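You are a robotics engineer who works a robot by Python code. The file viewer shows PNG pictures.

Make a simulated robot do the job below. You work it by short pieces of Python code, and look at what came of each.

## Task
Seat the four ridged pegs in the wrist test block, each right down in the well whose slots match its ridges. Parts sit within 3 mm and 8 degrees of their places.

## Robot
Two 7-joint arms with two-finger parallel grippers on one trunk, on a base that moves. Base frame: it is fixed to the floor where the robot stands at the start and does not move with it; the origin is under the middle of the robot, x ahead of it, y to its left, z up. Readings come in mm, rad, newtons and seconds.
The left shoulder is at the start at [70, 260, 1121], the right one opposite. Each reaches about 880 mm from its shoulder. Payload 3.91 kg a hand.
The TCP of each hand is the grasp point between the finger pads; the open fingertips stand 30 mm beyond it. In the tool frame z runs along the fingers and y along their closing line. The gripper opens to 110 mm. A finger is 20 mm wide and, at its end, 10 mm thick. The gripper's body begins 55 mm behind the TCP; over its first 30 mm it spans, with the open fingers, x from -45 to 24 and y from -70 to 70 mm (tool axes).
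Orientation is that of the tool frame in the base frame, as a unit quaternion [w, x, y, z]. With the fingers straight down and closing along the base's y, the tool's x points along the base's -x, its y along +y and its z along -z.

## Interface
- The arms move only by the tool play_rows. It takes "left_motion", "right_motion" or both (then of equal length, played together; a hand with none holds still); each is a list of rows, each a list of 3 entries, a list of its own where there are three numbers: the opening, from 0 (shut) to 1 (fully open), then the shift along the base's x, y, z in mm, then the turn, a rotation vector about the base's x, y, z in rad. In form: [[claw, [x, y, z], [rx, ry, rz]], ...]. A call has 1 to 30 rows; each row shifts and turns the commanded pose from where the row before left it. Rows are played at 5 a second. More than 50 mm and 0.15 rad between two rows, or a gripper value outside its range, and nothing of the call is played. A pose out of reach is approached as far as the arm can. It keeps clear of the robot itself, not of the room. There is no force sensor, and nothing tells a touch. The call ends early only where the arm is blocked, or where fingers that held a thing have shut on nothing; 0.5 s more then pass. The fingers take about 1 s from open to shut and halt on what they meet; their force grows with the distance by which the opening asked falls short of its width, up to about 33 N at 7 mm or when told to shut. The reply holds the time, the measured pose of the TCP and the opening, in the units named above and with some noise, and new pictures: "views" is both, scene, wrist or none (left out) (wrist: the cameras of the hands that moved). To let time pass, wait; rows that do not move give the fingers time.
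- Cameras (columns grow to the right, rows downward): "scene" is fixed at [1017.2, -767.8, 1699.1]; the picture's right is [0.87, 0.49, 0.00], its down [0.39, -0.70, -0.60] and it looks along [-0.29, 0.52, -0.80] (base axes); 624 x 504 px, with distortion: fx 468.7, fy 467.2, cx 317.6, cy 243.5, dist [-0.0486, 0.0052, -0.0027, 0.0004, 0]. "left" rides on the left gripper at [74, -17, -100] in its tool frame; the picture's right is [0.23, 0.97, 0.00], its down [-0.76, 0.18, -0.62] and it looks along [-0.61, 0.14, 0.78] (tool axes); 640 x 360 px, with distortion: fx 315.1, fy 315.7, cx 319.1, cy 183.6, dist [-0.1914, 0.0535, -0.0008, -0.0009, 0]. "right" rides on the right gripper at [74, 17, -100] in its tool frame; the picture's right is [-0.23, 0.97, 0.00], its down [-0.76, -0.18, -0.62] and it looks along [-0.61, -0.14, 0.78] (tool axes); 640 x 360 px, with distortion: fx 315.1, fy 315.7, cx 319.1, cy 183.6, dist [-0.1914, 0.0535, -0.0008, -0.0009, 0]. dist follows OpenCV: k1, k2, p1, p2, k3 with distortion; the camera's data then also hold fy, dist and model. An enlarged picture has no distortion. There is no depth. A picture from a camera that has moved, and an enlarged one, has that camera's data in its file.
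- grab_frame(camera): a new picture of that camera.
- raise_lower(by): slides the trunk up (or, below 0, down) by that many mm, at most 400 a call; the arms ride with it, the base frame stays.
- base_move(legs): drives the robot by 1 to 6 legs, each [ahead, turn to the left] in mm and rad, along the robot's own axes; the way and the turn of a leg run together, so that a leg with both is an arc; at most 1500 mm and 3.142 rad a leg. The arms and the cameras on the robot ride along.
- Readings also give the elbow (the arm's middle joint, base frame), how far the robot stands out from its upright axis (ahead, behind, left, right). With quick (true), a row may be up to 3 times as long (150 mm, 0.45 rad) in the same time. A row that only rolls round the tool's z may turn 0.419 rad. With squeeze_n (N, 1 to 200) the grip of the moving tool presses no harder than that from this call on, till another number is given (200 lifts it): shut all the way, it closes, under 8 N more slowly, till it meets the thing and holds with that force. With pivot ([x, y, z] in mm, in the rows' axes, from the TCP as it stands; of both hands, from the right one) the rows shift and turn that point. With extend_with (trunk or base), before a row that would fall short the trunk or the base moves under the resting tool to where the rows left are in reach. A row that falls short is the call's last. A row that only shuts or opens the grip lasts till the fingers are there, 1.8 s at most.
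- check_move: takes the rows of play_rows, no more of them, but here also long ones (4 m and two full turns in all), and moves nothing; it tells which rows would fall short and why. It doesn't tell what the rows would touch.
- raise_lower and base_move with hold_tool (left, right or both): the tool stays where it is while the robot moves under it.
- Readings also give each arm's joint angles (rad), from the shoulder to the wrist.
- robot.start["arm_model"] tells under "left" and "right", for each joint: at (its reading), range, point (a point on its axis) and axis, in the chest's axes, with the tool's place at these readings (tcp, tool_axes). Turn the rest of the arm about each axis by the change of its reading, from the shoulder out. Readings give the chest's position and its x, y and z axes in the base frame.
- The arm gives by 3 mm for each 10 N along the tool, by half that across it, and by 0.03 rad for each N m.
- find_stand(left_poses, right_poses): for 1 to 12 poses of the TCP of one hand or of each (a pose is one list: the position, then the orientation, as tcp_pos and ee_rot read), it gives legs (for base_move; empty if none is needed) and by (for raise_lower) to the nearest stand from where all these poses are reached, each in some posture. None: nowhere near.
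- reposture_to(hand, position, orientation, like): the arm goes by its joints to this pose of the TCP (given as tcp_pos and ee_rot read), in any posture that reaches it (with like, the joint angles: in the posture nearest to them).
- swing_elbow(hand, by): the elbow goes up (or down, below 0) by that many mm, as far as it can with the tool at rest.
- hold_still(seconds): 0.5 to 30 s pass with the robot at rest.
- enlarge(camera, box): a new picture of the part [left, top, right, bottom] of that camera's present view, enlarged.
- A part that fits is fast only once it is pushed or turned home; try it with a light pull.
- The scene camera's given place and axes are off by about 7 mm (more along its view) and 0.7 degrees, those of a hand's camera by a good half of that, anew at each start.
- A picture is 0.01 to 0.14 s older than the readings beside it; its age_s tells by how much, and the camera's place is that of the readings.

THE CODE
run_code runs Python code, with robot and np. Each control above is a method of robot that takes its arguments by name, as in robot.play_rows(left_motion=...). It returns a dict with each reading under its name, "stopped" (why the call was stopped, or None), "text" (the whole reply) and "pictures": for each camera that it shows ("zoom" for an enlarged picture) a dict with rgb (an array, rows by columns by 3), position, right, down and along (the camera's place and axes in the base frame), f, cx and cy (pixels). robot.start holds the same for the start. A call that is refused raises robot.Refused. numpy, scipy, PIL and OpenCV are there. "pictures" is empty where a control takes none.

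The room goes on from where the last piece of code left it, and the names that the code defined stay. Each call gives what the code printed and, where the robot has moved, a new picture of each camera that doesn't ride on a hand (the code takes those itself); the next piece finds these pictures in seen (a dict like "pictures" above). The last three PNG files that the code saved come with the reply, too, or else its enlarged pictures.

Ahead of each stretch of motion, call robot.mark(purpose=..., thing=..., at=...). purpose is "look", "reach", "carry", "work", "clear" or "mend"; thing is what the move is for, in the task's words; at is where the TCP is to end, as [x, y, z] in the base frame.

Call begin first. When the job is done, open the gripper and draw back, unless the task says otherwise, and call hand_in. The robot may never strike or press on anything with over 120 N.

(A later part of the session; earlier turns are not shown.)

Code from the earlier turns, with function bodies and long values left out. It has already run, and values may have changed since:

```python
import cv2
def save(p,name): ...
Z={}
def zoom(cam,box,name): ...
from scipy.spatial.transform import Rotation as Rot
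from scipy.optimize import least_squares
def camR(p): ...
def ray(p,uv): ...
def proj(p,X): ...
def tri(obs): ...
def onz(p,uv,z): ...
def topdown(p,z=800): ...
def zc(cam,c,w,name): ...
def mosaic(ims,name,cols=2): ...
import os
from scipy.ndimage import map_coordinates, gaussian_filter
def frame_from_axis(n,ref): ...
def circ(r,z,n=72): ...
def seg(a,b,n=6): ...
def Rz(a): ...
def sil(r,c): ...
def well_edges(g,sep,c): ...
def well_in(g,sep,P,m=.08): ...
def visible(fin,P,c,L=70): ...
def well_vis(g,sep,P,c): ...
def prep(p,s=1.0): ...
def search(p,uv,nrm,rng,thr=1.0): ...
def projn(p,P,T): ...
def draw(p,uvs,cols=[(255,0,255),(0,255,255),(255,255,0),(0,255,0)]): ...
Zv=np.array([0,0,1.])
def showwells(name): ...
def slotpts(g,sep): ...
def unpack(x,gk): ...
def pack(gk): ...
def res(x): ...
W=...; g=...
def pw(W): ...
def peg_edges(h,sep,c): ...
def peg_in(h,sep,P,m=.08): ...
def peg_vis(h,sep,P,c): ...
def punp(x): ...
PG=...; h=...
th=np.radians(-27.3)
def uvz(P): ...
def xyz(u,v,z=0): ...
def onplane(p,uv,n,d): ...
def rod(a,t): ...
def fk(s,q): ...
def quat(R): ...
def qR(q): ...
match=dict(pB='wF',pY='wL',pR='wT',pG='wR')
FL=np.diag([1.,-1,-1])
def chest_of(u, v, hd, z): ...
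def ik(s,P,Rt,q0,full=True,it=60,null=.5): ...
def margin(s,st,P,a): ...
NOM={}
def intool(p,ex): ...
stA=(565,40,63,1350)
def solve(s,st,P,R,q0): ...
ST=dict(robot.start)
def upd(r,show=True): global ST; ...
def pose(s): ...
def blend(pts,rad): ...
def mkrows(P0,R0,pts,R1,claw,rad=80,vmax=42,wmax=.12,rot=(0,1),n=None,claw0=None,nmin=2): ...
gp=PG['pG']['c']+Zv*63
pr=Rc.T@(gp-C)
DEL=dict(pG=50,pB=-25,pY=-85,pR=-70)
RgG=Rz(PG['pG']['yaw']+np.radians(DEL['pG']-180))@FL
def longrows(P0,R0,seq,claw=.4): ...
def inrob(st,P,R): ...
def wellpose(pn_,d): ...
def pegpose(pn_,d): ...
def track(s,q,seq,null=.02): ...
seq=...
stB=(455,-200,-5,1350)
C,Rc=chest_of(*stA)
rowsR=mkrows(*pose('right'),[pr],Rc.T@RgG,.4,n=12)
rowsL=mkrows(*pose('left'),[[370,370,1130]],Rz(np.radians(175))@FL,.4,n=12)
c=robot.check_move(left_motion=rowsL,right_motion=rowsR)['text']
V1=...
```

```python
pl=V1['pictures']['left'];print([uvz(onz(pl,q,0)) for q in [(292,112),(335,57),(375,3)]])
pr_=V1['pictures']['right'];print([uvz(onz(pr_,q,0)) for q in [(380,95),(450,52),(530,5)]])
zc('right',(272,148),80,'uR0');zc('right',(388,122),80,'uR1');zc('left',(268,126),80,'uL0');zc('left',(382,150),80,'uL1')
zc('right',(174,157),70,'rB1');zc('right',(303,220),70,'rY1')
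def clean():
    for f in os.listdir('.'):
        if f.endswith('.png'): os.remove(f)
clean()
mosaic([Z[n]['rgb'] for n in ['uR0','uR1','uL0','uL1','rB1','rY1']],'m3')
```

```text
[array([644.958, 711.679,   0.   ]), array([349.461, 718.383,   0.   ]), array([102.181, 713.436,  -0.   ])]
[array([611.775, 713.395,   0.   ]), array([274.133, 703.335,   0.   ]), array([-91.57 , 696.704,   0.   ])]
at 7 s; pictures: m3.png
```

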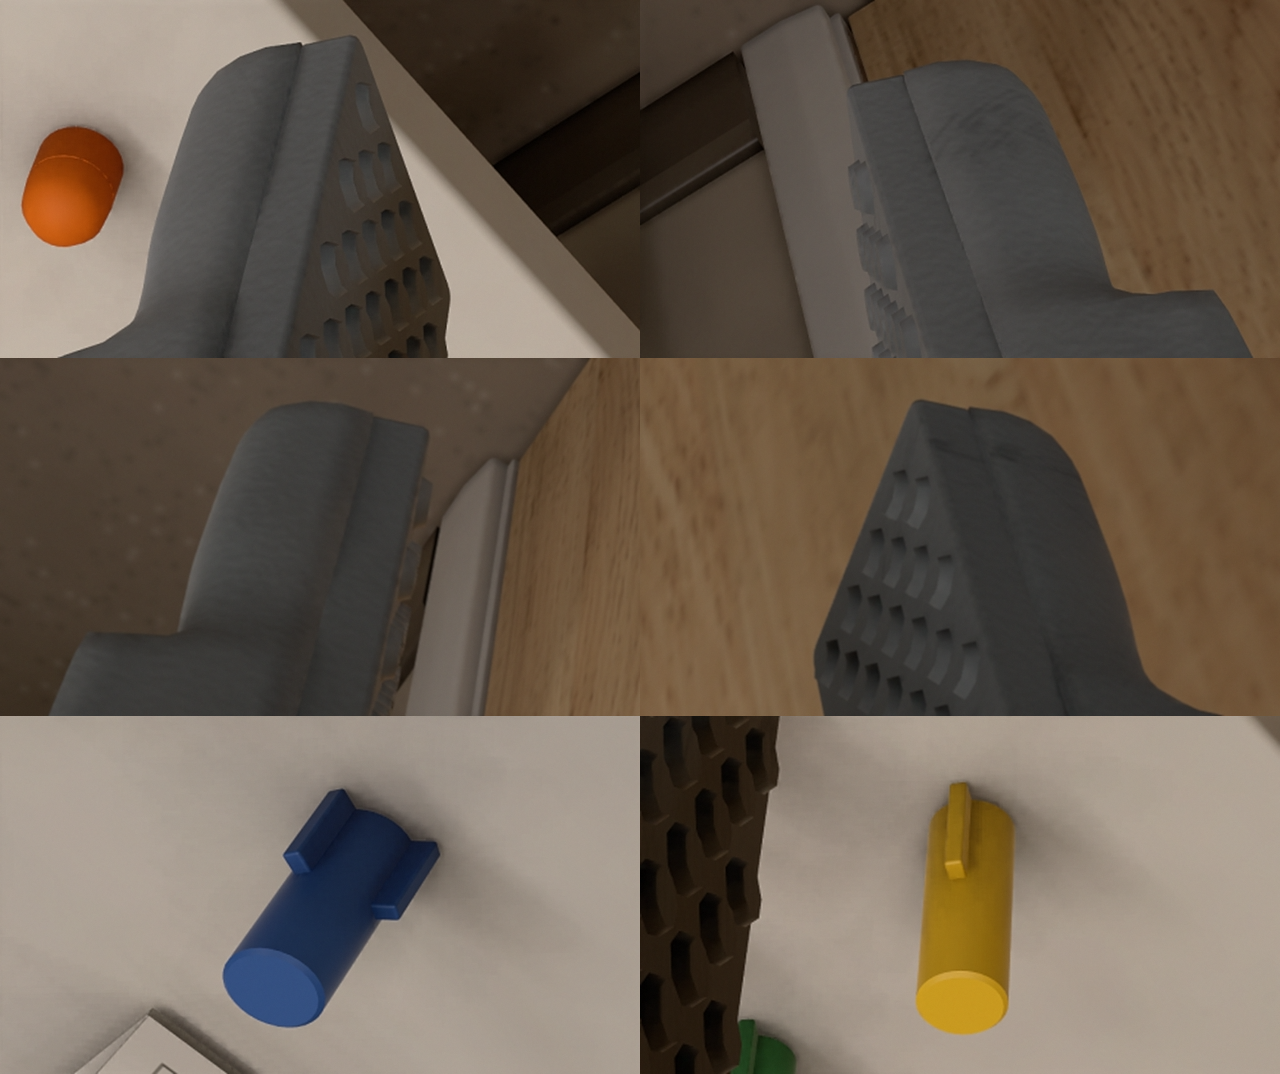

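```python
LOG={}   # picture name -> (camera, station)
STN={0:dict(robot.start),1:dict(ST)}
for n in ['rB','rL']:LOG[n]=('right',0)
for n in ['lB','lY']:LOG[n]=('left',0)
for n in ['rB1','rY1']:LOG[n]=('right',1)
robot.mark(purpose='reach',thing='green ridged peg',at=[float(x) for x in gp])
rd=lambda d:float(np.radians(d))
r=upd(robot.base_move(legs=[[0,rd(-25)],[150,rd(-15)],[279,0],[132,rd(75.7)],[71,0]]))
b=ST['robot x, y, heading'];print(uvz(np.array([b[0],b[1],0])),np.degrees(b[2]-th))
clean();pp={s:robot.grab_frame(camera=s)['pictures'][s] for s in ['left','right']};mosaic([pp[s]['rgb'] for s in pp],'m2')
```

```text
t: 15.8
left_tcp_pos: [610.9, 297.7, 1127.1]
left_ee_rot: [-0.003, -0.273, 0.962, -0.001]
left_grip_width: 43.4
left_joint angles: [2.154, 1.031, -2.173, 2.388, -1.304, 0.134, 2.773]
left_elbow: [399.4, 391.6, 1453.3]
right_tcp_pos: [1067.8, 63.4, 1166.6]
right_ee_rot: [-0.005, -0.627, 0.779, -0.001]
right_grip_width: 44.2
right_joint angles: [2.004, 0.045, -2.154, 1.309, -1.138, 0.562, 2.105]
right_elbow: [1016.9, -174.5, 1491.9]
trunk travel left (down, up): [-859.0, 81.0]
robot x, y, heading: [528.4, -225.3, 0.632]
stands out: [661.0, 284.0, 647.0, 332.0]
chest position: [535.4, -220.2, 1349.7]
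chest axes: [[0.8056, 0.5925, -0.0055], [-0.5925, 0.8056, -0.0004], [0.0042, 0.0036, 1.0]]
[572.879  42.145   0.   ] 63.51093265226803
at 16 s; pictures: scene, m2.png
```

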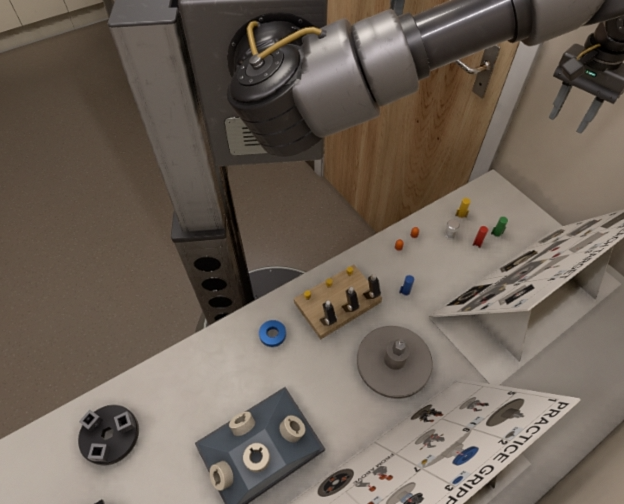

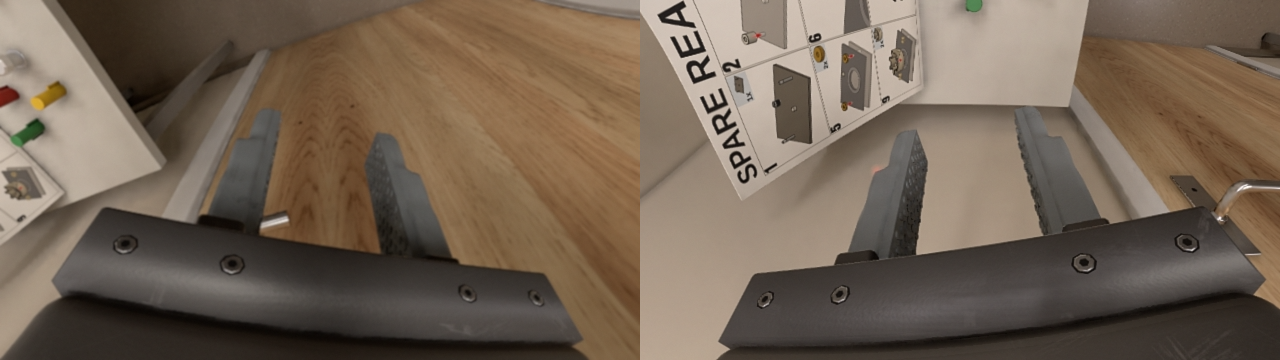

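```python
def fullpic(s): return robot.grab_frame(camera=s)['pictures'][s]
def zat(s,P,size,name,p=None):
    p=p or fullpic(s);uv=proj(p,P)[0];d=np.linalg.norm(P-p['position'])
    z=zc(s,uv,max(size*p['f']/d*(16/9 if s!='scene' else 1.24),30),name);return z
STN[2]=dict(ST)
for n,o in [('lY2','pY'),('lG2','pG')]:
    zat('left',PG[o]['c']+Zv*28,75,n);LOG[n]=('left',2)
print({k:v for k,v in pp['left'].items() if k not in('rgb','g')})
robot.mark(purpose='reach',thing='green ridged peg',at=[float(x) for x in gp])
rows=mkrows(*pose('right'),[gp+Zv*55],RgG,.4)
c=robot.check_move(right_motion=rows)['text'];print(c,len(rows))
if 'every row' in c:
    r=upd(robot.play_rows(right_motion=rows,views='wrist'));STN[3]=dict(ST)
    zat('right',PG['pG']['c']+Zv*28,60,'rG3');LOG['rG3']=('right',3)
    print({k:v for k,v in fullpic('left').items() if k not in('rgb','g')})
    clean();mosaic([r['pictures']['right']['rgb']]+[Z[n]['rgb'] for n in ['rG3','lY2','lG2']],'m2')
```

```text
{'position': array([ 558.7,  244.7, 1228.6]), 'right': array([-0.703,  0.711,  0.002]), 'down': array([0.559, 0.552, 0.618]), 'along': array([ 0.439,  0.436, -0.786]), 'f': 315.1, 'cx': 319.1, 'cy': 183.6, 'fy': 315.7, 'dist': array([-0.191,  0.053, -0.001, -0.001,  0.   ]), 'model': 'radial', 'age_s': 0.015}
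every row is in reach 9
t: 18.0
left_tcp_pos: [606.7, 294.0, 1130.6]
left_ee_rot: [0.0, -0.273, 0.962, 0.0]
left_grip_width: 43.4
left_joint angles: [2.155, 1.033, -2.171, 2.389, -1.304, 0.133, 2.773]
left_elbow: [400.0, 387.8, 1454.5]
right_tcp_pos: [1056.9, 48.8, 921.0]
right_ee_rot: [0.004, -0.624, 0.781, 0.001]
right_grip_width: 44.2
right_joint angles: [1.501, 0.024, -2.171, 1.112, -0.988, 0.183, 2.025]
right_elbow: [1033.5, -155.9, 1304.0]
right joints allow a turn about the tool's z of: [1.396, -5.236]
trunk travel left (down, up): [-859.0, 81.0]
robot x, y, heading: [527.9, -225.7, 0.634]
stands out: [643.0, 284.0, 647.0, 331.0]
chest position: [528.1, -224.2, 1348.3]
chest axes: [[0.8054, 0.5928, -0.0004], [-0.5928, 0.8054, 0.0001], [0.0004, 0.0002, 1.0]]
{'position': array([ 552.7,  240.4, 1230.2]), 'right': array([-0.704,  0.711,  0.001]), 'down': array([0.556, 0.549, 0.624]), 'along': array([ 0.442,  0.439, -0.782]), 'f': 315.1, 'cx': 319.1, 'cy': 183.6, 'fy': 315.7, 'dist': array([-0.191,  0.053, -0.001, -0.001,  0.   ]), 'model': 'radial', 'age_s': 0.036}
at 18 s; pictures: scene, m2.png
```

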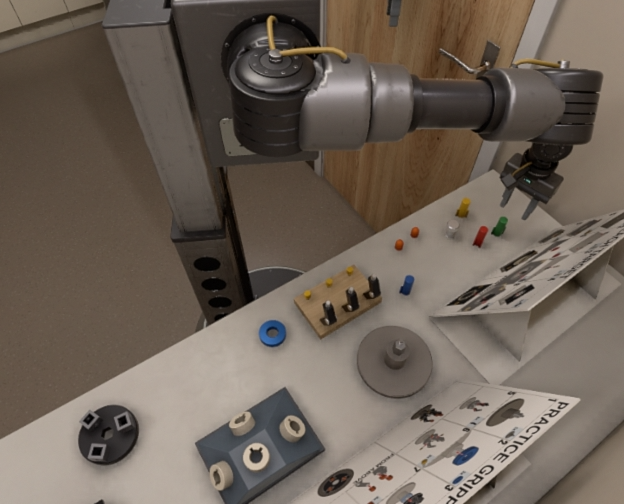

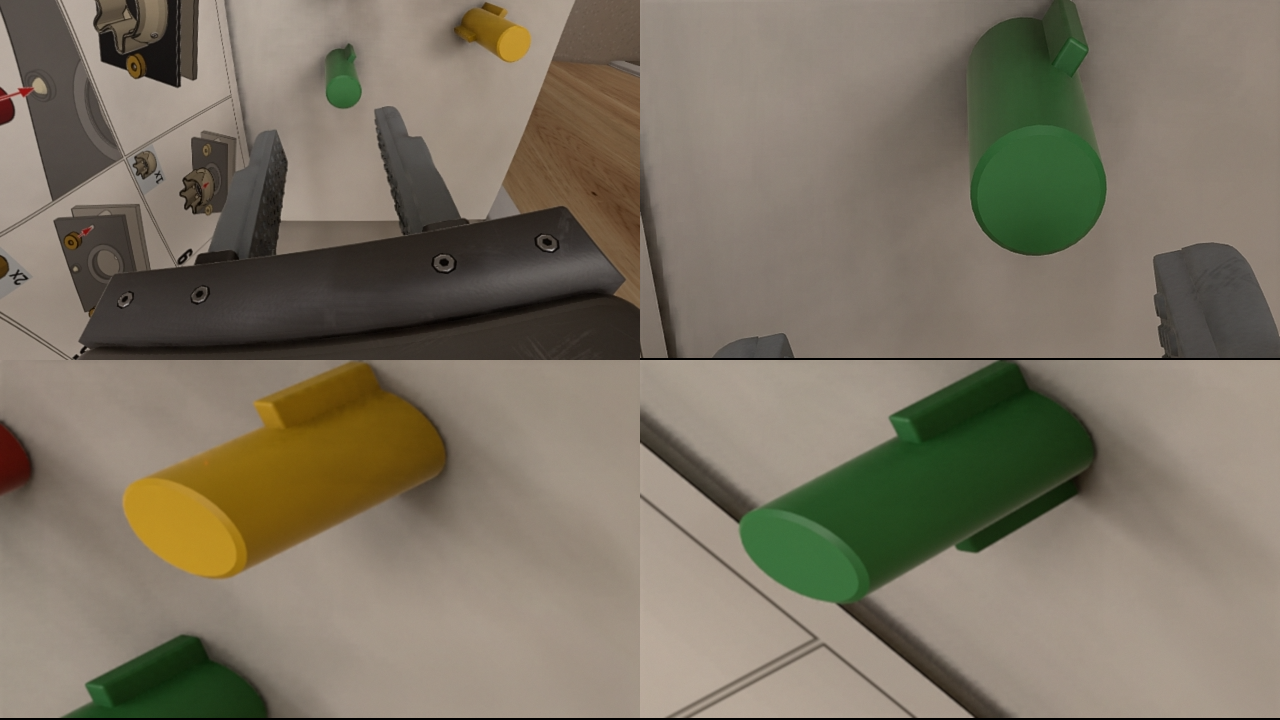

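```python
zc('right',(343,76),140,'rG3');zc('right',(494,36),130,'rY3');LOG['rY3']=('right',3)
def edges(o,c,gg=None,hh=None):
    return well_edges(gg or g,SEP[o],c) if o[0]=='w' else peg_edges(hh or h,SEP[o],c)
SEP={k:np.radians(v) for k,v in dict(wT=70,pR=70,wF=105,pB=105,wL=140,pY=140,wR=180,pG=180).items()}
def vis(o,P,c):
    return well_vis(g,SEP[o],P,c) if o[0]=='w' else peg_vis(h,SEP[o],P,c)&(P[:,2]>-.1)&(P[:,2]<h['L']+.1)&peg_in(h,SEP[o],P,-.05)
def coarse(p,uv,nr,rng,scales=(.96,.98,1,1.02,1.04)):
    I=np.stack([gaussian_filter(c,1.2) for c in prep(p)],-1);gy,gx=np.gradient(I,axis=(0,1));H,W_=I.shape[:2]
    best=(-1,);m=uv.mean(0);d=np.arange(-rng,rng+1,2)
    for s in scales:
        q=np.round(m+(uv-m)*s).astype(int);sc=np.zeros((len(d),len(d)))
        for (u,v),n in zip(q,nr):
            uu=u+d;vv=v+d;ok=((vv>=0)&(vv<H))[:,None]&((uu>=0)&(uu<W_))[None,:];ix=np.ix_(np.clip(vv,0,H-1),np.clip(uu,0,W_-1))
            sc+=ok*np.minimum(np.linalg.norm(gx[ix]*n[0]+gy[ix]*n[1],axis=-1),8)
        k=np.unravel_index(sc.argmax(),sc.shape)
        if sc[k]>best[0]: best=(sc[k],s,np.array([d[k[1]],d[k[0]]]))
    return best[1],best[2],m
def fitobj(p,o,c0,R0,rng=100,occ=None,sp=8,sr=(.015,.015,.1),ranges=(6,5,4,3,2.5,2.5)):
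    c=np.array(c0,float);R=R0.copy()
    def model(c,R):
        cl=(p['position']-c)@R;P,T=edges(o,cl);v=vis(o,P,cl);Pw=P@R.T+c
        if occ is not None: v&=~occ(Pw,p['position'])
        return cl,P,v,*projn(p,Pw,T@R.T)
    if rng:
        cl,P,v,uv,nr=model(c,R);s,d,m=coarse(p,uv[v],nr[v],rng,(.96,.98,1,1.02,1.04) if sp>3 else (1,))
        Pm=(P[v]@R.T+c).mean(0);o_,dr=ray(p,proj(p,Pm)[0]+d);a=camR(p)[:,2]
        c=c+o_+dr*((Pm-o_)@a)/s/(dr@a)-Pm
    for k in ranges:
        cl,P,v,uv,nr=model(c,R);q,ok,G=search(p,uv,nr,k);m=v&ok
        def f(x):
            Rn=R0@Rot.from_rotvec(x[3:]).as_matrix()
            return np.r_[((proj(p,P[m]@Rn.T+x[:3])-q[m])*nr[m]).sum(1),(x[:3]-c0)/sp*2,x[3:]/np.array(sr)*2]
        def rho(z):
            t=1+z;out=np.vstack([2*(t**.5-1),t**-.5,-.5*t**-1.5]);out[0,-6:]=z[-6:];out[1,-6:]=1;out[2,-6:]=0;return out
        r=least_squares(f,np.r_[c,Rot.from_matrix(R0.T@R).as_rotvec()],x_scale=[1,1,1,.02,.02,.02],loss=rho,f_scale=.5)
        c=r.x[:3];R=R0@Rot.from_rotvec(r.x[3:]).as_matrix()
    return dict(o=o,c=c,R=R,m=m,q=q,nr=nr,cl=cl,rms=float(np.std(r.fun[:-6])),uv=proj(p,P[m]@R.T+c),dr=np.degrees(r.x[3:]))
OB={**{n:dict(c=W[n]['c'].copy(),R=W[n]['R'].copy()) for n in W},**{n:dict(c=PG[n]['c'].copy(),R=PG[n]['R'].copy()) for n in PG}}
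OBS={}
for n in list(OB): OBS[n]=fitobj(Z[n],n,OB[n]['c'],OB[n]['R'],0,ranges=(3,2.5,2.5));LOG[n]=('scene',None)
ims=[]
for n,o in [('rB','pB'),('rL','wL'),('lB','pB'),('lY','pY'),('rB1','pB'),('rY1','pY'),('lY2','pY'),('lG2','pG'),('rG3','pG'),('rY3','pY')]:
    f=OBS[n]=fitobj(Z[n],o,OB[o]['c'],OB[o]['R']);print(n,f['c']-OB[o]['c'],f['dr'],round(f['rms'],2),f['m'].sum());ims.append(draw(Z[n],[f['uv']]))
clean();mosaic(ims[:6],'f1');mosaic(ims[6:],'f2')
```

```text
rB [-1.595 -0.971 -0.518] [-0.171  0.279  1.768] 0.49 214
rL [ 4.142 -1.091 -1.819] [0.829 0.186 0.766] 0.42 326
lB [-1.065 -7.989 -1.877] [-0.055  0.581  1.91 ] 0.6 216
lY [-5.408 -6.326 -2.834] [ 0.389 -0.356  0.745] 0.53 185
rB1 [-7.364 -4.986 -1.847] [0.155 0.381 1.739] 0.59 215
rY1 [-10.48  -3.5   -5.21] [ 0.041 -0.341  1.316] 0.59 195
lY2 [-8.702 -8.429 -1.987] [ 0.453 -0.229  1.665] 0.57 177
lG2 [-10.615  -5.32    0.685] [ 0.386 -0.04   2.539] 0.9 195
rG3 [-15.109  -5.103   2.496] [ 0.124 -0.593  0.234] 0.67 188
rY3 [-15.343  -7.354   3.003] [-0.974 -0.419  1.094] 1.08 134
at 18 s; pictures: f1.png, f2.png
```

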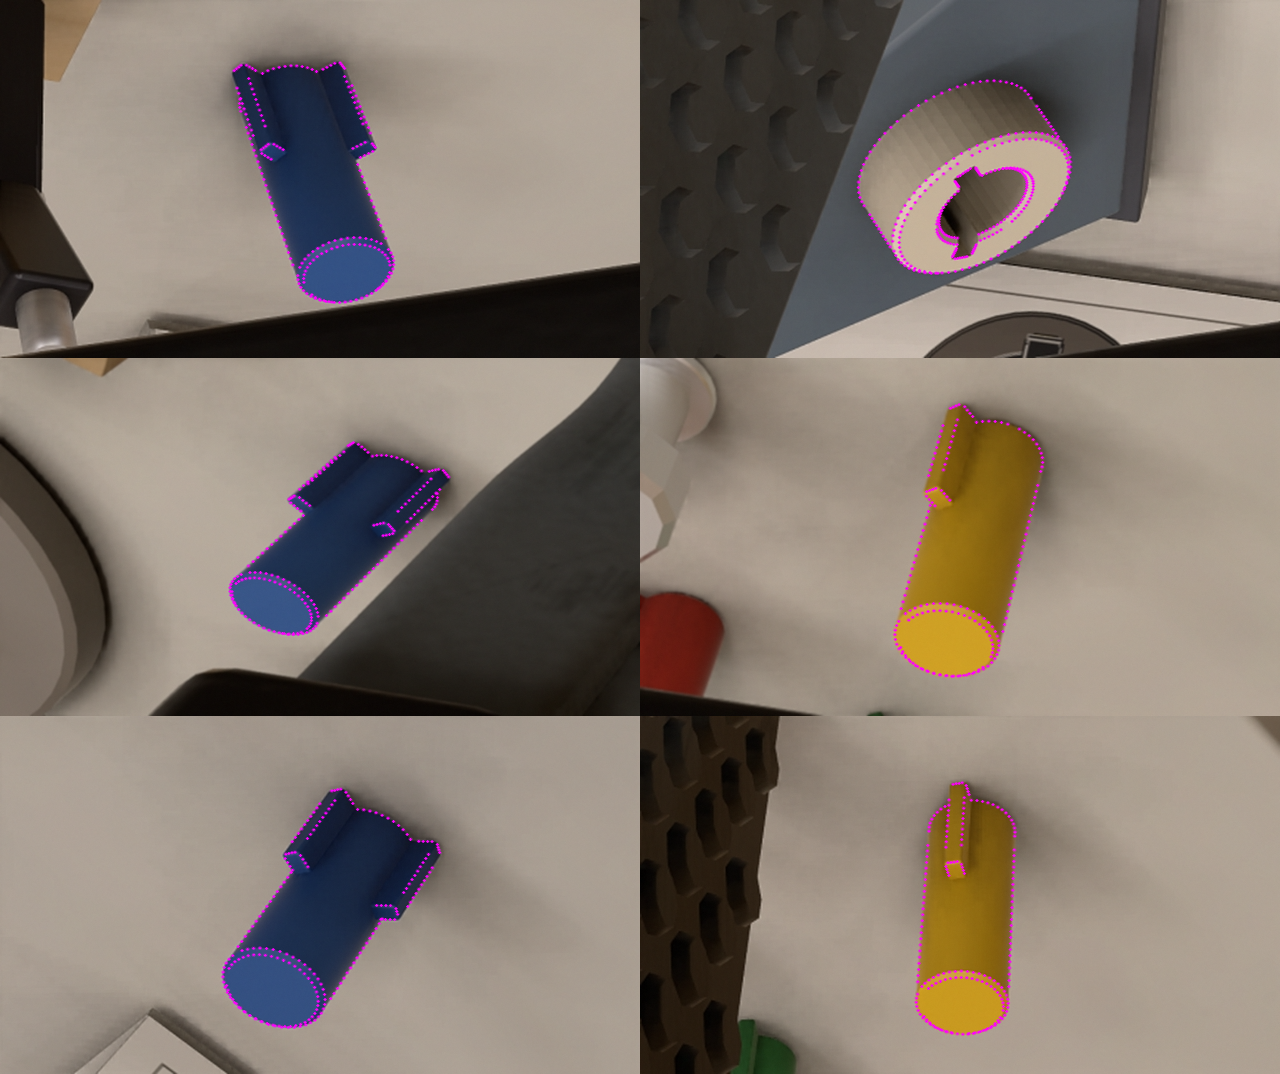

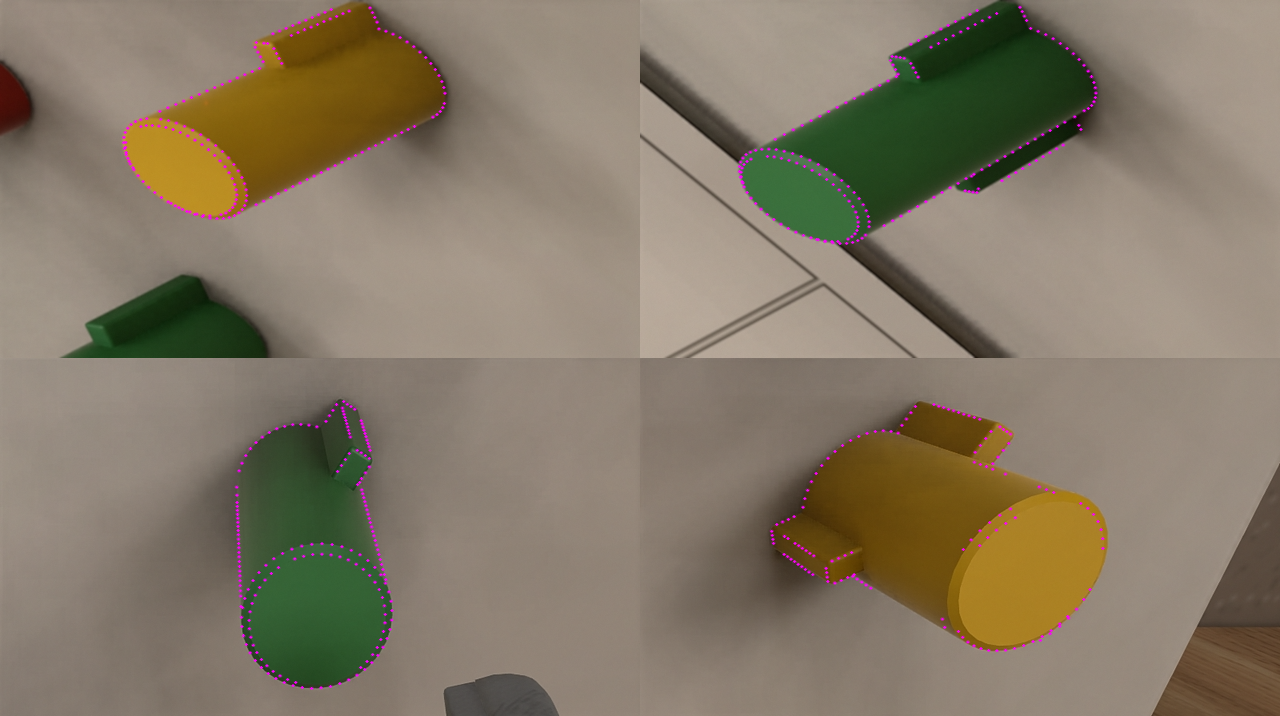

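```python
TIPS=[('right','tR0',110,[((388,43),1,-1),((509,279),-1,-1)]),('right','tR1',110,[((172,77),1,1),((164,342),-1,1)]),
('left','tL0',110,[((459,73),1,-1),((457,343),-1,-1)]),('left','tL1',110,[((265,38),1,1),((139,265),-1,1)]),
('right','uR0',44.2,[((356,34),1,-1),((451,292),-1,-1)]),('right','uR1',44.2,[((207,86),1,1)]),('left','uL0',43.4,[((430,71),1,-1)]),('left','uL1',43.4,[((276,41),1,1),((173,298),-1,1)])]
MS={'left':[],'right':[]}
def addmount(s,p,st):
    Rt=qR(st[s+'_ee_rot']);MS[s].append(((p['position']-np.array(st[s+'_tcp_pos']))@Rt,Rt.T@camR(p)))
for s,n,k in [('right','tR0',0),('left','tL0',0),('right','uR0',1),('left','uL0',1),('right','rG3',3)]: addmount(s,Z[n],STN[k])
addmount('left',fullpic('left'),STN[3])
def mounts():
    for s in MS:
        NOM[s]=(np.array([74,17 if s=='right' else -17,-100.]),Rot.from_matrix([m[1] for m in MS[s]]).mean().as_matrix())
mounts()
for s in MS: print(s,[m[0] for m in MS[s]],[Rot.from_matrix(m[1]@NOM[s][1].T).as_rotvec()*1000 for m in MS[s]])
def rv(x): return cv2.Rodrigues(np.asarray(x,float))[0]
PAR={'scene':np.zeros(6),'left':np.zeros(6),'right':np.zeros(6),'zt':np.array([799.]),'tip':np.array([10,1,30.])}
GK=['Ro','H','ri','w','rs','co','ci'];HK=['r','L','w','rr','hr','c','cb']
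PAR['g']=np.array([g[k] for k in GK]);PAR['h']=np.array([h[k] for k in HK])
for n in W: PAR[n]=np.r_[W[n]['c'],Rot.from_matrix(W[n]['R']).as_rotvec()]
for n in PG: PAR[n]=np.r_[PG[n]['c'][:2],PG[n]['yaw']]
def corr(p,cam,stn=None,A=None):
    A=A or PAR
    if 'R' not in p: p['R']=camR(p)
    R=p['R'];t=p['position'];x=A[cam]
    if (cam,stn) in A: x=x+A[(cam,stn)]
    q={k:v for k,v in p.items() if k!='R'};q['position']=t+R@x[:3];q['right'],q['down'],q['along']=(R@rv(x[3:])).T;return q
def objpose(o,A=None):
    A=A or PAR;x=A[o]
    return (x[:3],rv(x[3:])) if o[0]=='w' else (np.r_[x[:2],A['zt'][0]],Rz(x[2]))
TILT=dict(wF=45,wL=40,wR=55);LOOSE={2}
def blocks():
    B=[]
    for n,f in OBS.items():
        cam,k=LOG[n];o=f['o']
        if k is not None: PAR.setdefault((cam,k),np.zeros(6))
        def fn(A,n=n,f=f,cam=cam,k=k,o=o):
            c,R=objpose(o,A);P,T=edges(o,f['cl'],dict(g,**dict(zip(GK,A['g']))),dict(h,**dict(zip(HK,A['h']))));m=f['m']
            e=((proj(corr(Z[n],cam,k,A),P[m]@R.T+c)-f['q'][m])*f['nr'][m]).sum(1)
            return e/(1+(e/f.get('sc',1))**2)**.25/2.0
        B.append(([cam,o,'zt','g' if o[0]=='w' else 'h']+([(cam,k)] if k is not None else []),fn))
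    for s,n,w,L in TIPS:
        def fn(A,s=s,n=n,w=w,L=L):
            p=intool({k:v for k,v in Z[n].items() if k!='R'},NOM[s]);p=corr(p,s,None,A);t=A['tip']
            return np.concatenate([proj(p,[a*t[0],b*(w/2+t[1]),t[2]])[0]-q for q,a,b in L])/4
        B.append(([s,'tip'],fn))
    B.append((['tip'],lambda A:(A['tip']-[10,1,30])/[.5,1,.5]))
    for k in PAR:
        if k=='scene': sg=np.r_[6,6,9,[.01]*3]
        elif k in('left','right'): sg=np.r_[3,3,4,[.005]*3]
        elif isinstance(k,tuple): sg=np.r_[[4]*3,[.005]*3] if k[1] in LOOSE else np.r_[[.5]*3,[.0012]*3]
        else: continue
        B.append(([k],lambda A,k=k,sg=sg:A[k]/sg))
    B.append((['wT'],lambda A:rv(A['wT'][3:])[:2,2]/.001))
    for n in TILT: B.append(([n],lambda A,n=n:np.array([np.arccos(rv(A[n][3:])[2,2])-np.radians(TILT[n])])/.002))
    return B
def BA(it=5):
    B=blocks();keys=list(PAR);off=np.cumsum([0]+[len(PAR[k]) for k in keys]);ix={k:np.arange(off[i],off[i+1]) for i,k in enumerate(keys)}
    for _ in range(it):
        H=np.eye(off[-1])*1e-6;b=np.zeros(off[-1]);cost=0
        for ks,fn in B:
            e=fn(PAR);cost+=e@e;J=[];I=[]
            for k in ks:
                for j in range(len(PAR[k])):
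                    A=dict(PAR);A[k]=PAR[k].copy();A[k][j]+=1e-5;J.append((fn(A)-e)/1e-5);I.append(ix[k][j])
            J=np.array(J);H[np.ix_(I,I)]+=J@J.T;b[I]+=J@e
        d=np.linalg.solve(H,-b)
        for k in keys: PAR[k]=PAR[k]+d[ix[k]]*.85
    sd=np.sqrt(np.diag(np.linalg.inv(H)));g.update(zip(GK,PAR['g']));h.update(zip(HK,PAR['h']))
    return cost,{k:sd[ix[k]] for k in keys}
OCC={}
def rematch(rng,only=None):
    for n,f in OBS.items():
        if only and n not in only: continue
        prep(Z[n]);p=corr(Z[n],*LOG[n]);o=f['o'];c,R=objpose(o);cl=(p['position']-c)@R;P,T=edges(o,cl);v=vis(o,P,cl)
        if n in OCC: v&=~OCC[n](P@R.T+c,p['position'])
        uv,nr=projn(p,P@R.T+c,T@R.T);q,ok,G=search(p,uv,nr,rng);m=v&ok
        f.update(m=m,q=q,nr=nr,cl=cl,uv=uv[m],sc=1,rms=float(np.sqrt(np.mean((((uv-q)*nr).sum(1)[m])**2))))
bad=OBS.pop('rY3')
for f in OBS.values(): f['sc']=1e3
print(BA(4)[0]);OBS['rY3']=bad
for rng in (6,4,3):
    rematch(rng);cost,sd=BA(3);print(cost)
def report():
    for k in PAR: print(k,PAR[k],'+-',sd[k])
report();print({n:round(f['rms'],2) for n,f in OBS.items()})
clean();mosaic([draw(Z[n],[OBS[n]['uv']]) for n in ['rG3','rY3','pG','pY']],'f2')
```

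```text
left [array([  75.401,  -17.4  , -100.549]), array([  75.698,  -16.12 , -100.005]), array([ 74.105, -17.246, -99.6  ])] [array([-1.613,  0.187, -0.797]), array([ 1.651, -0.636, -0.392]), array([-0.037,  0.449,  1.189])]
right [array([  73.4  ,   18.1  , -100.147]), array([  72.937,   18.5  , -101.251]), array([  71.377,   16.653, -100.796])] [array([-1.645, -0.428, -0.698]), array([ 1.419,  0.099, -0.682]), array([0.226, 0.33 , 1.38 ])]
375.1518863962124
538.9382258638126
564.3003216844123
641.8544083749131
scene [-21.788  11.657  22.45    0.008   0.015  -0.012] +- [0.954 1.037 1.388 0.001 0.001 0.001]
left [-2.838 -1.196 -1.53  -0.004 -0.004  0.004] +- [0.284 0.427 0.71  0.002 0.002 0.001]
right [-4.001 -0.264 -0.033 -0.006 -0.003  0.005] +- [0.205 0.363 0.707 0.001 0.001 0.001]
zt [804.935] +- [0.896]
tip [ 9.775  1.107 29.885] +- [0.086 0.171 0.489]
g [20.535 17.548 10.168  4.928 15.339  0.983  1.   ] +- [0.038 0.055 0.024 0.065 0.055 0.021 0.022]
h [ 9.842 54.017  3.429 14.718 25.151  0.964  0.665] +- [0.017 0.122 0.056 0.031 0.113 0.02  0.114]
wT [ 841.639 -666.819  888.785    0.      -0.001    2.15 ] +- [0.744 0.88  1.487 0.001 0.001 0.004]
wF [ 777.827 -625.805  856.567   -0.6     -0.535    0.742] +- [0.762 0.861 1.642 0.003 0.003 0.005]
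wL [ 866.5   -589.466  864.238   -0.702   -0.434   -1.941] +- [0.682 0.769 0.97  0.003 0.004 0.005]
wR [ 796.576 -720.783  847.528    0.827   -0.502    0.141] +- [0.817 0.95  1.757 0.003 0.004 0.006]
pY [951.307  58.372  -1.246] +- [0.476 0.439 0.004]
pR [1014.494   -5.236   -1.528] +- [0.515 0.458 0.007]
pG [1046.361   46.235   -1.005] +- [0.535 0.475 0.004]
pB [ 919.178 -213.88    -3.36 ] +- [0.494 0.478 0.004]
('right', 0) [ 0.369 -0.551  1.135  0.003  0.001 -0.001] +- [0.453 0.444 0.419 0.001 0.001 0.001]
('left', 0) [ 0.867  0.578 -0.817 -0.002  0.     0.003] +- [0.424 0.456 0.431 0.001 0.001 0.001]
('right', 1) [ 0.02   0.507 -0.583 -0.003 -0.     0.002] +- [0.435 0.433 0.388 0.001 0.001 0.001]
('left', 2) [-5.48   6.497  5.628  0.008 -0.001  0.004] +- [0.823 0.984 0.882 0.002 0.002 0.002]
('right', 3) [-0.342 -1.092 -0.323  0.001 -0.001  0.001] +- [0.464 0.404 0.438 0.001 0.001 0.001]
{'wT': 0.59, 'wF': 0.42, 'wL': 0.88, 'wR': 0.84, 'pY': 1.01, 'pR': 1.23, 'pG': 1.16, 'pB': 1.42, 'rB': 0.72, 'rL': 0.53, 'lB': 0.92, 'lY': 0.77, 'rB1': 0.76, 'rY1': 0.73, 'lY2': 0.69, 'lG2': 0.77, 'rG3': 0.77, 'rY3': 0.73}
at 18 s; pictures: f2.png
```

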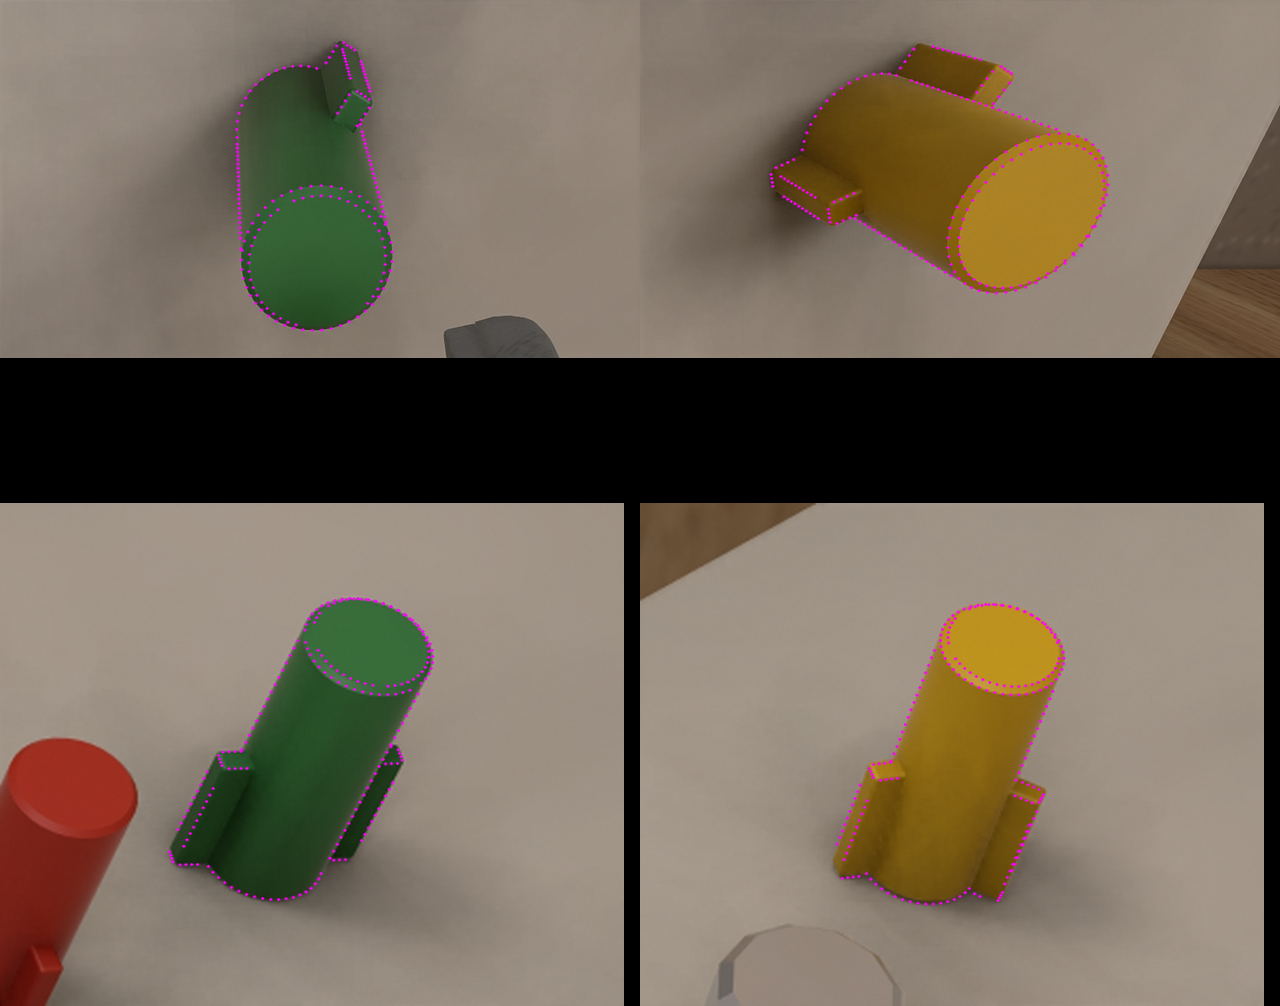

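```python
def BA(it=4,robust=True):
    for f in OBS.values(): f['sc']=1e9
    B=blocks();keys=list(PAR);off=np.cumsum([0]+[len(PAR[k]) for k in keys]);ix={k:np.arange(off[i],off[i+1]) for i,k in enumerate(keys)}
    for _ in range(it):
        H=np.eye(off[-1])*1e-6;b=np.zeros(off[-1]);cost=0
        for bi,(ks,fn) in enumerate(B):
            e=fn(PAR);w=(1+(e*2/.7)**2)**-.5 if (robust and bi<len(OBS)) else np.ones(len(e));cost+=e@(w*e);J=[];I=[]
            for k in ks:
                for j in range(len(PAR[k])):
                    A=dict(PAR);A[k]=PAR[k].copy();A[k][j]+=1e-6;J.append((fn(A)-e)/1e-6);I.append(ix[k][j])
            J=np.array(J);H[np.ix_(I,I)]+=(J*w)@J.T;b[I]+=J@(w*e)
        d=np.linalg.solve(H,-b)
        for k in keys: PAR[k]=PAR[k]+d[ix[k]]
    sd=np.sqrt(np.diag(np.linalg.inv(H)));g.update(zip(GK,PAR['g']));h.update(zip(HK,PAR['h']))
    return cost,{k:sd[ix[k]] for k in keys}
print(BA(3,False)[0])
for rng in (5,4,3,2.5):
    rematch(rng);cost,sd=BA(3);print(cost)
report();print({n:round(f['rms'],2) for n,f in OBS.items()})
```

```text
533.6831435967256
326.2982521732057
283.18872110719855
225.56245302885074
203.64281550940487
scene [-0.125 -0.588  2.682 -0.006 -0.008 -0.019] +- [1.213 1.007 1.397 0.001 0.001 0.001]
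left [-3.392 -0.572 -0.457  0.001  0.001 -0.003] +- [0.279 0.424 0.709 0.002 0.002 0.001]
right [-4.103 -0.226  0.613 -0.005 -0.001 -0.002] +- [0.199 0.362 0.706 0.001 0.001 0.001]
zt [801.893] +- [0.906]
tip [ 9.71   0.921 29.977] +- [0.086 0.171 0.489]
g [20.963 17.958 10.377  5.023 15.693  1.017  1.023] +- [0.037 0.049 0.024 0.062 0.05  0.018 0.02 ]
h [ 9.932 54.575  3.46  14.843 25.347  0.98   0.711] +- [0.016 0.107 0.049 0.029 0.09  0.018 0.09 ]
wT [ 851.902 -674.458  894.235    0.      -0.       2.164] +- [0.889 0.869 1.286 0.001 0.001 0.004]
wF [ 785.595 -634.31   860.163   -0.61    -0.528    0.768] +- [0.864 0.858 1.49  0.003 0.003 0.005]
wL [ 874.457 -594.024  860.294   -0.702   -0.438   -1.928] +- [0.8   0.765 0.971 0.002 0.003 0.004]
wR [ 807.564 -731.35   856.768    0.829   -0.488    0.145] +- [0.952 0.956 1.469 0.003 0.004 0.006]
pY [950.219  59.868  -1.234] +- [0.475 0.447 0.004]
pR [1015.324   -2.814   -1.52 ] +- [0.512 0.475 0.005]
pG [1046.488   48.539   -0.991] +- [0.532 0.497 0.004]
pB [ 922.211 -213.11    -3.34 ] +- [0.515 0.474 0.004]
('right', 0) [-0.054 -0.201  0.101  0.001 -0.001 -0.   ] +- [0.453 0.444 0.418 0.001 0.001 0.001]
('left', 0) [ 0.057  0.282 -0.18  -0.     0.     0.   ] +- [0.42  0.451 0.425 0.001 0.001 0.001]
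('right', 1) [-0.131  0.347 -0.111 -0.001 -0.    -0.   ] +- [0.431 0.43  0.386 0.001 0.001 0.001]
('left', 2) [-0.123  2.019  0.878  0.003 -0.     0.002] +- [0.822 0.96  0.866 0.002 0.002 0.002]
('right', 3) [ 0.201 -0.388  0.224  0.     0.001  0.001] +- [0.465 0.401 0.438 0.001 0.001 0.001]
{'wT': 0.32, 'wF': 0.38, 'wL': 0.41, 'wR': 0.34, 'pY': 0.6, 'pR': 0.7, 'pG': 0.76, 'pB': 0.68, 'rB': 0.5, 'rL': 0.43, 'lB': 0.65, 'lY': 0.66, 'rB1': 0.57, 'rY1': 0.66, 'lY2': 0.58, 'lG2': 0.63, 'rG3': 0.75, 'rY3': 0.72}
at 18 s; pictures: none, as the robot has not moved
```

```python
def toolpose(s,p=None):
    p=p or fullpic(s);Rt=camR(p)@NOM[s][1].T;return p['position']-Rt@NOM[s][0],Rt
def pegpose(o,d):
    c,R=objpose(o);return c+Zv*(63+d),R@Rz(np.radians(DEL[o]-(180 if o=='pG' else 0)))@FL
fl=lambda v:[float(x) for x in v]
def play(s,rows,show=False,**k):
    c=robot.check_move(**{s+'_motion':rows})['text']
    if 'every row' not in c: print('NOT PLAYED',c);return None
    r=upd(robot.play_rows(**{s+'_motion':rows},views='wrist',**k),show)
    STN[len(STN)]=dict(ST);addmount(s,r['pictures'][s],ST);o='left' if s=='right' else 'right';addmount(o,fullpic(o),ST)
    print('t',r['t'],'stopped',r['stopped'],r[s+'_tcp_pos'],'grip',r[s+'_grip_width'],'q',r[s+'_joint angles'],'elbow uvz',uvz(np.array(r[s+'_elbow'])),'chest',r['chest position'])
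    return r
P,R=pegpose('pG',0)
robot.mark(purpose='reach',thing='green ridged peg',at=fl(P))
rows=mkrows(*toolpose('right'),[P+Zv*35,P],R,.4,rad=15,vmax=16)
r=play('right',rows)
t,Rt=toolpose('right');print(t-P,Rot.from_matrix(Rt@R.T).as_rotvec())
def shot(s,P,size,name):
    p=corr(fullpic(s),s);z=zat(s,P,size,name,p);LOG[name]=(s,None if s=='scene' else len(STN)-1);prep(z);return corr(z,s)
def fingerocc(t,Rt,w):
    def fin(Q):
        x,y,z=Q[...,0],np.abs(Q[...,1]),Q[...,2]
        return ((abs(x)<11)&(y>w/2-.8)&(y<w/2+np.where(z>8,13,22))&(z<31))|((z<-54)&(x>-46)&(x<25)&(y<72))
    def occ(Pw,cam):
        P=(Pw-t)@Rt;c=(cam-t)@Rt;d=c-P;d/=np.linalg.norm(d,axis=1)[:,None];tt=np.arange(0,120,.5)
        return fin(P[:,None,:]+d[:,None,:]*tt[None,:,None]).any(1)
    return occ
c,Rp=objpose('pG');p=shot('right',c+Zv*30,62,'rG4');OCC['rG4']=fingerocc(t,Rt,44)
f=OBS['rG4']=fitobj(p,'pG',c,Rp,20,OCC['rG4']);print((f['c']-t)@Rt,f['c']-c,f['dr'],f['rms'])
clean();mosaic([r['pictures']['right']['rgb'],draw(p,[f['uv']])],'m2')
```

```text
t 20.0 stopped None [1042.8, 48.0, 862.3] grip 44.2 q [1.384, -0.019, -2.199, 0.998, -0.937, 0.159, 1.969] elbow uvz [ 971.713  333.412 1261.5  ] chest [527.6, -224.3, 1348.3]
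[-3.454  0.591 -0.883] [ 0.001  0.004 -0.   ]
[-0.688 -3.696 63.267] [ 0.051  0.545 -1.165] [-0.279  0.095  0.147] 0.773564411266266
at 20 s; pictures: scene, m2.png
```

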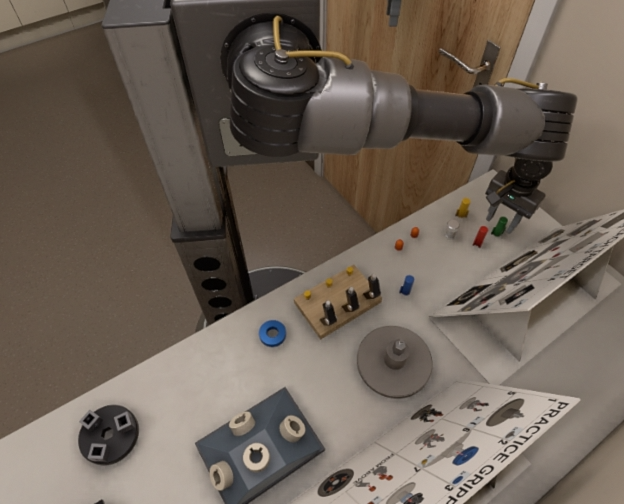

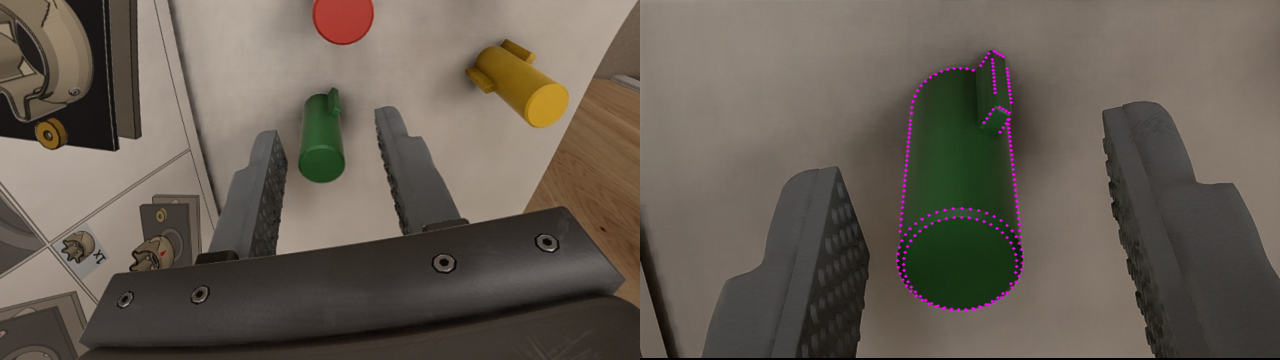

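```python
c2,R2=objpose('pY');p=shot('right',c2+Zv*30,70,'rY4');f2=OBS['rY4']=fitobj(p,'pY',c2,R2,20);print(f2['c']-c2,f2['rms'])
d=Rt@np.array([-.5,-3.5,0]);t0_=t
r=play('right',[[.3,fl(d*.6),[0,0,0]],[.3,fl(d*.4),[0,0,0]]])
t,Rt=toolpose('right');print(d,t-t0_,Rot.from_matrix(Rt@R.T).as_rotvec())
p=shot('right',c+Zv*30,62,'rG5');OCC['rG5']=fingerocc(t,Rt,ST['right_grip_width'])
f=OBS['rG5']=fitobj(p,'pG',c,Rp,20,OCC['rG5']);print((f['c']-t)@Rt,f['c']-c,f['dr'],f['rms'])
clean();mosaic([r['pictures']['right']['rgb'],draw(p,[f['uv']])],'m2')
```

```text
[ 0.241  0.368 -0.761] 0.571722681211391
t 20.6 stopped None [1046.0, 46.7, 864.7] grip 33.1 q [1.384, -0.017, -2.203, 0.988, -0.937, 0.169, 1.96] elbow uvz [ 971.713  333.412 1261.5  ] chest [527.7, -224.1, 1348.3]
[ 3.528 -0.224 -0.014] [ 2.752 -1.71   0.278] [-0.001  0.005  0.001]
[-0.495 -0.384 63.797] [-0.538 -0.765 -1.403] [-0.001 -0.128 -0.123] 0.7276959221327945
at 21 s; pictures: scene, m2.png
```

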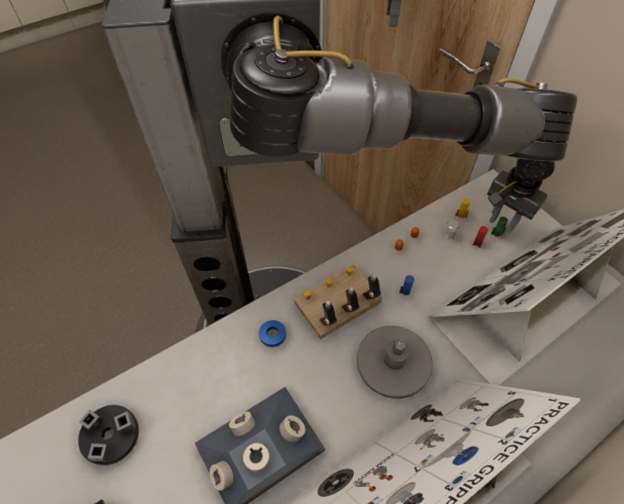

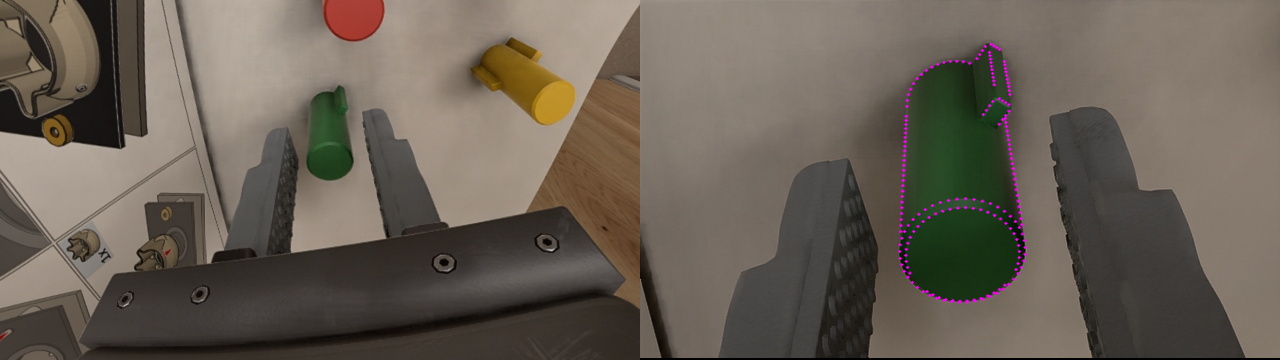

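```python
r=play('right',[[0,[0,0,0],[0,0,0]]])
cw,Rw=objpose('wR')
robot.mark(purpose='carry',thing='green ridged peg',at=fl(cw+Rw[:,2]*46))
if 15<ST['right_grip_width']<22:
    t,Rt=toolpose('right')
    r=play('right',mkrows(t,Rt,[t+Zv*165],Rt,0,vmax=36))
t,Rt=toolpose('right')
INH={}
def inhand(s,o,name,c_t,R_t,rng=20):
    t,Rt=toolpose(s);c=t+Rt@c_t;Rp=Rt@R_t;p=shot(s,c+Rp[:,2]*33,50,name)
    f=fitobj(p,o,c,Rp,rng,fingerocc(t,Rt,20),sr=(.02,.02,.1));ct=(f['c']-t)@Rt;Rr=Rt.T@f['R']
    print('in hand',ct,'axis',Rr[:,2],'delta',np.degrees(np.arctan2(Rr[1,0],Rr[0,0])),'rms',f['rms'],f['m'].sum());INH[o]=(ct,Rr);return draw(p,[f['uv']])
im=inhand('right','pG','hG',np.array([0,0,63.5]),(Rz(np.radians(-45))@FL).T)
clean();mosaic([r['pictures']['right']['rgb'],im],'m2')
```

```text
t 21.4 stopped None [1046.1, 46.9, 864.6] grip 18.5 q [1.384, -0.019, -2.203, 0.986, -0.937, 0.169, 1.958] elbow uvz [ 971.713  333.412 1261.5  ] chest [527.6, -224.1, 1348.3]
t 23.3 stopped None [1044.1, 49.0, 1027.9] grip 18.3 q [1.709, 0.079, -2.079, 1.335, -1.119, 0.246, 2.117] elbow uvz [1007.367  325.819 1384.   ] chest [528.6, -224.4, 1350.2]
in hand [-0.187 -0.009 64.139] axis [ 0.001 -0.    -1.   ] delta -42.880983746843846 rms 0.6763230716183862 120
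at 23 s; pictures: scene, m2.png
```

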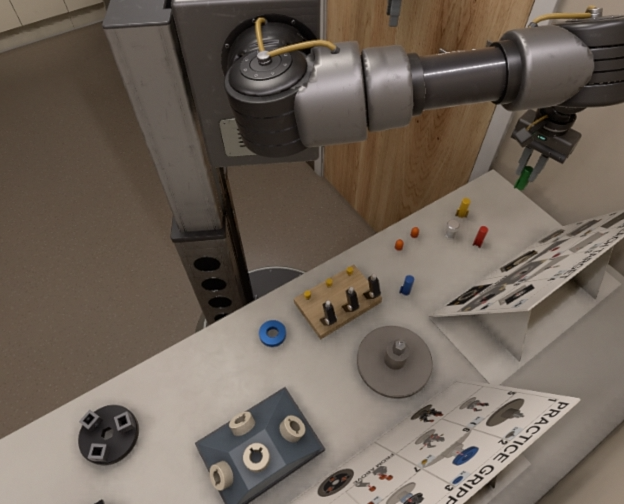

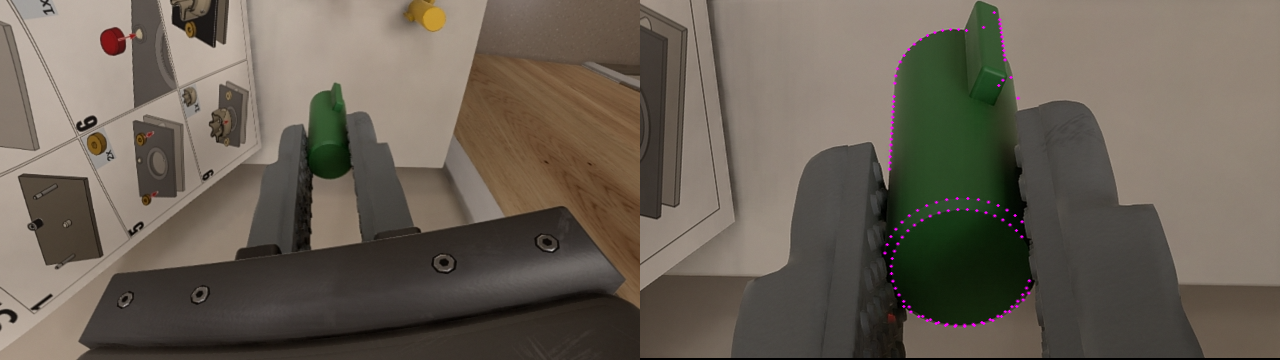

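```python
def yawscan(p,o,c,R,occ,span=30):
    best=[]
    for a in np.arange(-span,span+.1,1.):
        Rn=R@Rz(np.radians(a));cl=(p['position']-c)@Rn;P,T=edges(o,cl);P,T=P[192:],T[192:];v=vis(o,P,cl)&~occ(P@Rn.T+c,p['position'])
        uv,nr=projn(p,P[v]@Rn.T+c,T[v]@Rn.T);q,ok,G=search(p,uv,nr,2.5);best.append(((np.minimum(G,10)*ok).sum()/(len(G)+10),a))
    return R@Rz(np.radians(max(best)[1]))
def inhand(s,o,name,c_t,R_t,rng=20,scan=30):
    t,Rt=toolpose(s);c=t+Rt@c_t;Rp=Rt@R_t;p=shot(s,c+Rp[:,2]*29,52,name);occ=fingerocc(t,Rt,19.5)
    f=fitobj(p,o,c,Rp,rng,occ,sr=(.02,.02,.1))
    if scan: f=fitobj(p,o,f['c'],yawscan(p,o,f['c'],f['R'],occ,scan),0,occ,sr=(.02,.02,.1))
    ct=(f['c']-t)@Rt;Rr=Rt.T@f['R']
    print('in hand',ct,'axis',Rr[:,2],'delta',np.degrees(np.arctan2(Rr[1,0],Rr[0,0])),'rms',f['rms'],f['m'].sum());INH[o]=(ct,Rr);return draw(p,[f['uv']])
im=inhand('right','pG','hG',*INH['pG'])
c=t+Rt@INH['pG'][0];Rp=Rt@INH['pG'][1];p=shot('scene',c+Zv*25,70,'sG');f=fitobj(p,'pG',c,Rp,30,fingerocc(t,Rt,19.5),sp=2);print(f['c']-c,f['dr'],f['rms'])
clean();mosaic([im,draw(p,[f['uv']])],'m2')
```

```text
in hand [-0.19  -0.019 64.081] axis [ 0.002 -0.    -1.   ] delta -57.520209758722565 rms 0.7341703620993599 145
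[-0.768  0.01  -0.279] [-0.012 -0.034 -0.952] 0.7063633261862875
at 23 s; pictures: m2.png
```

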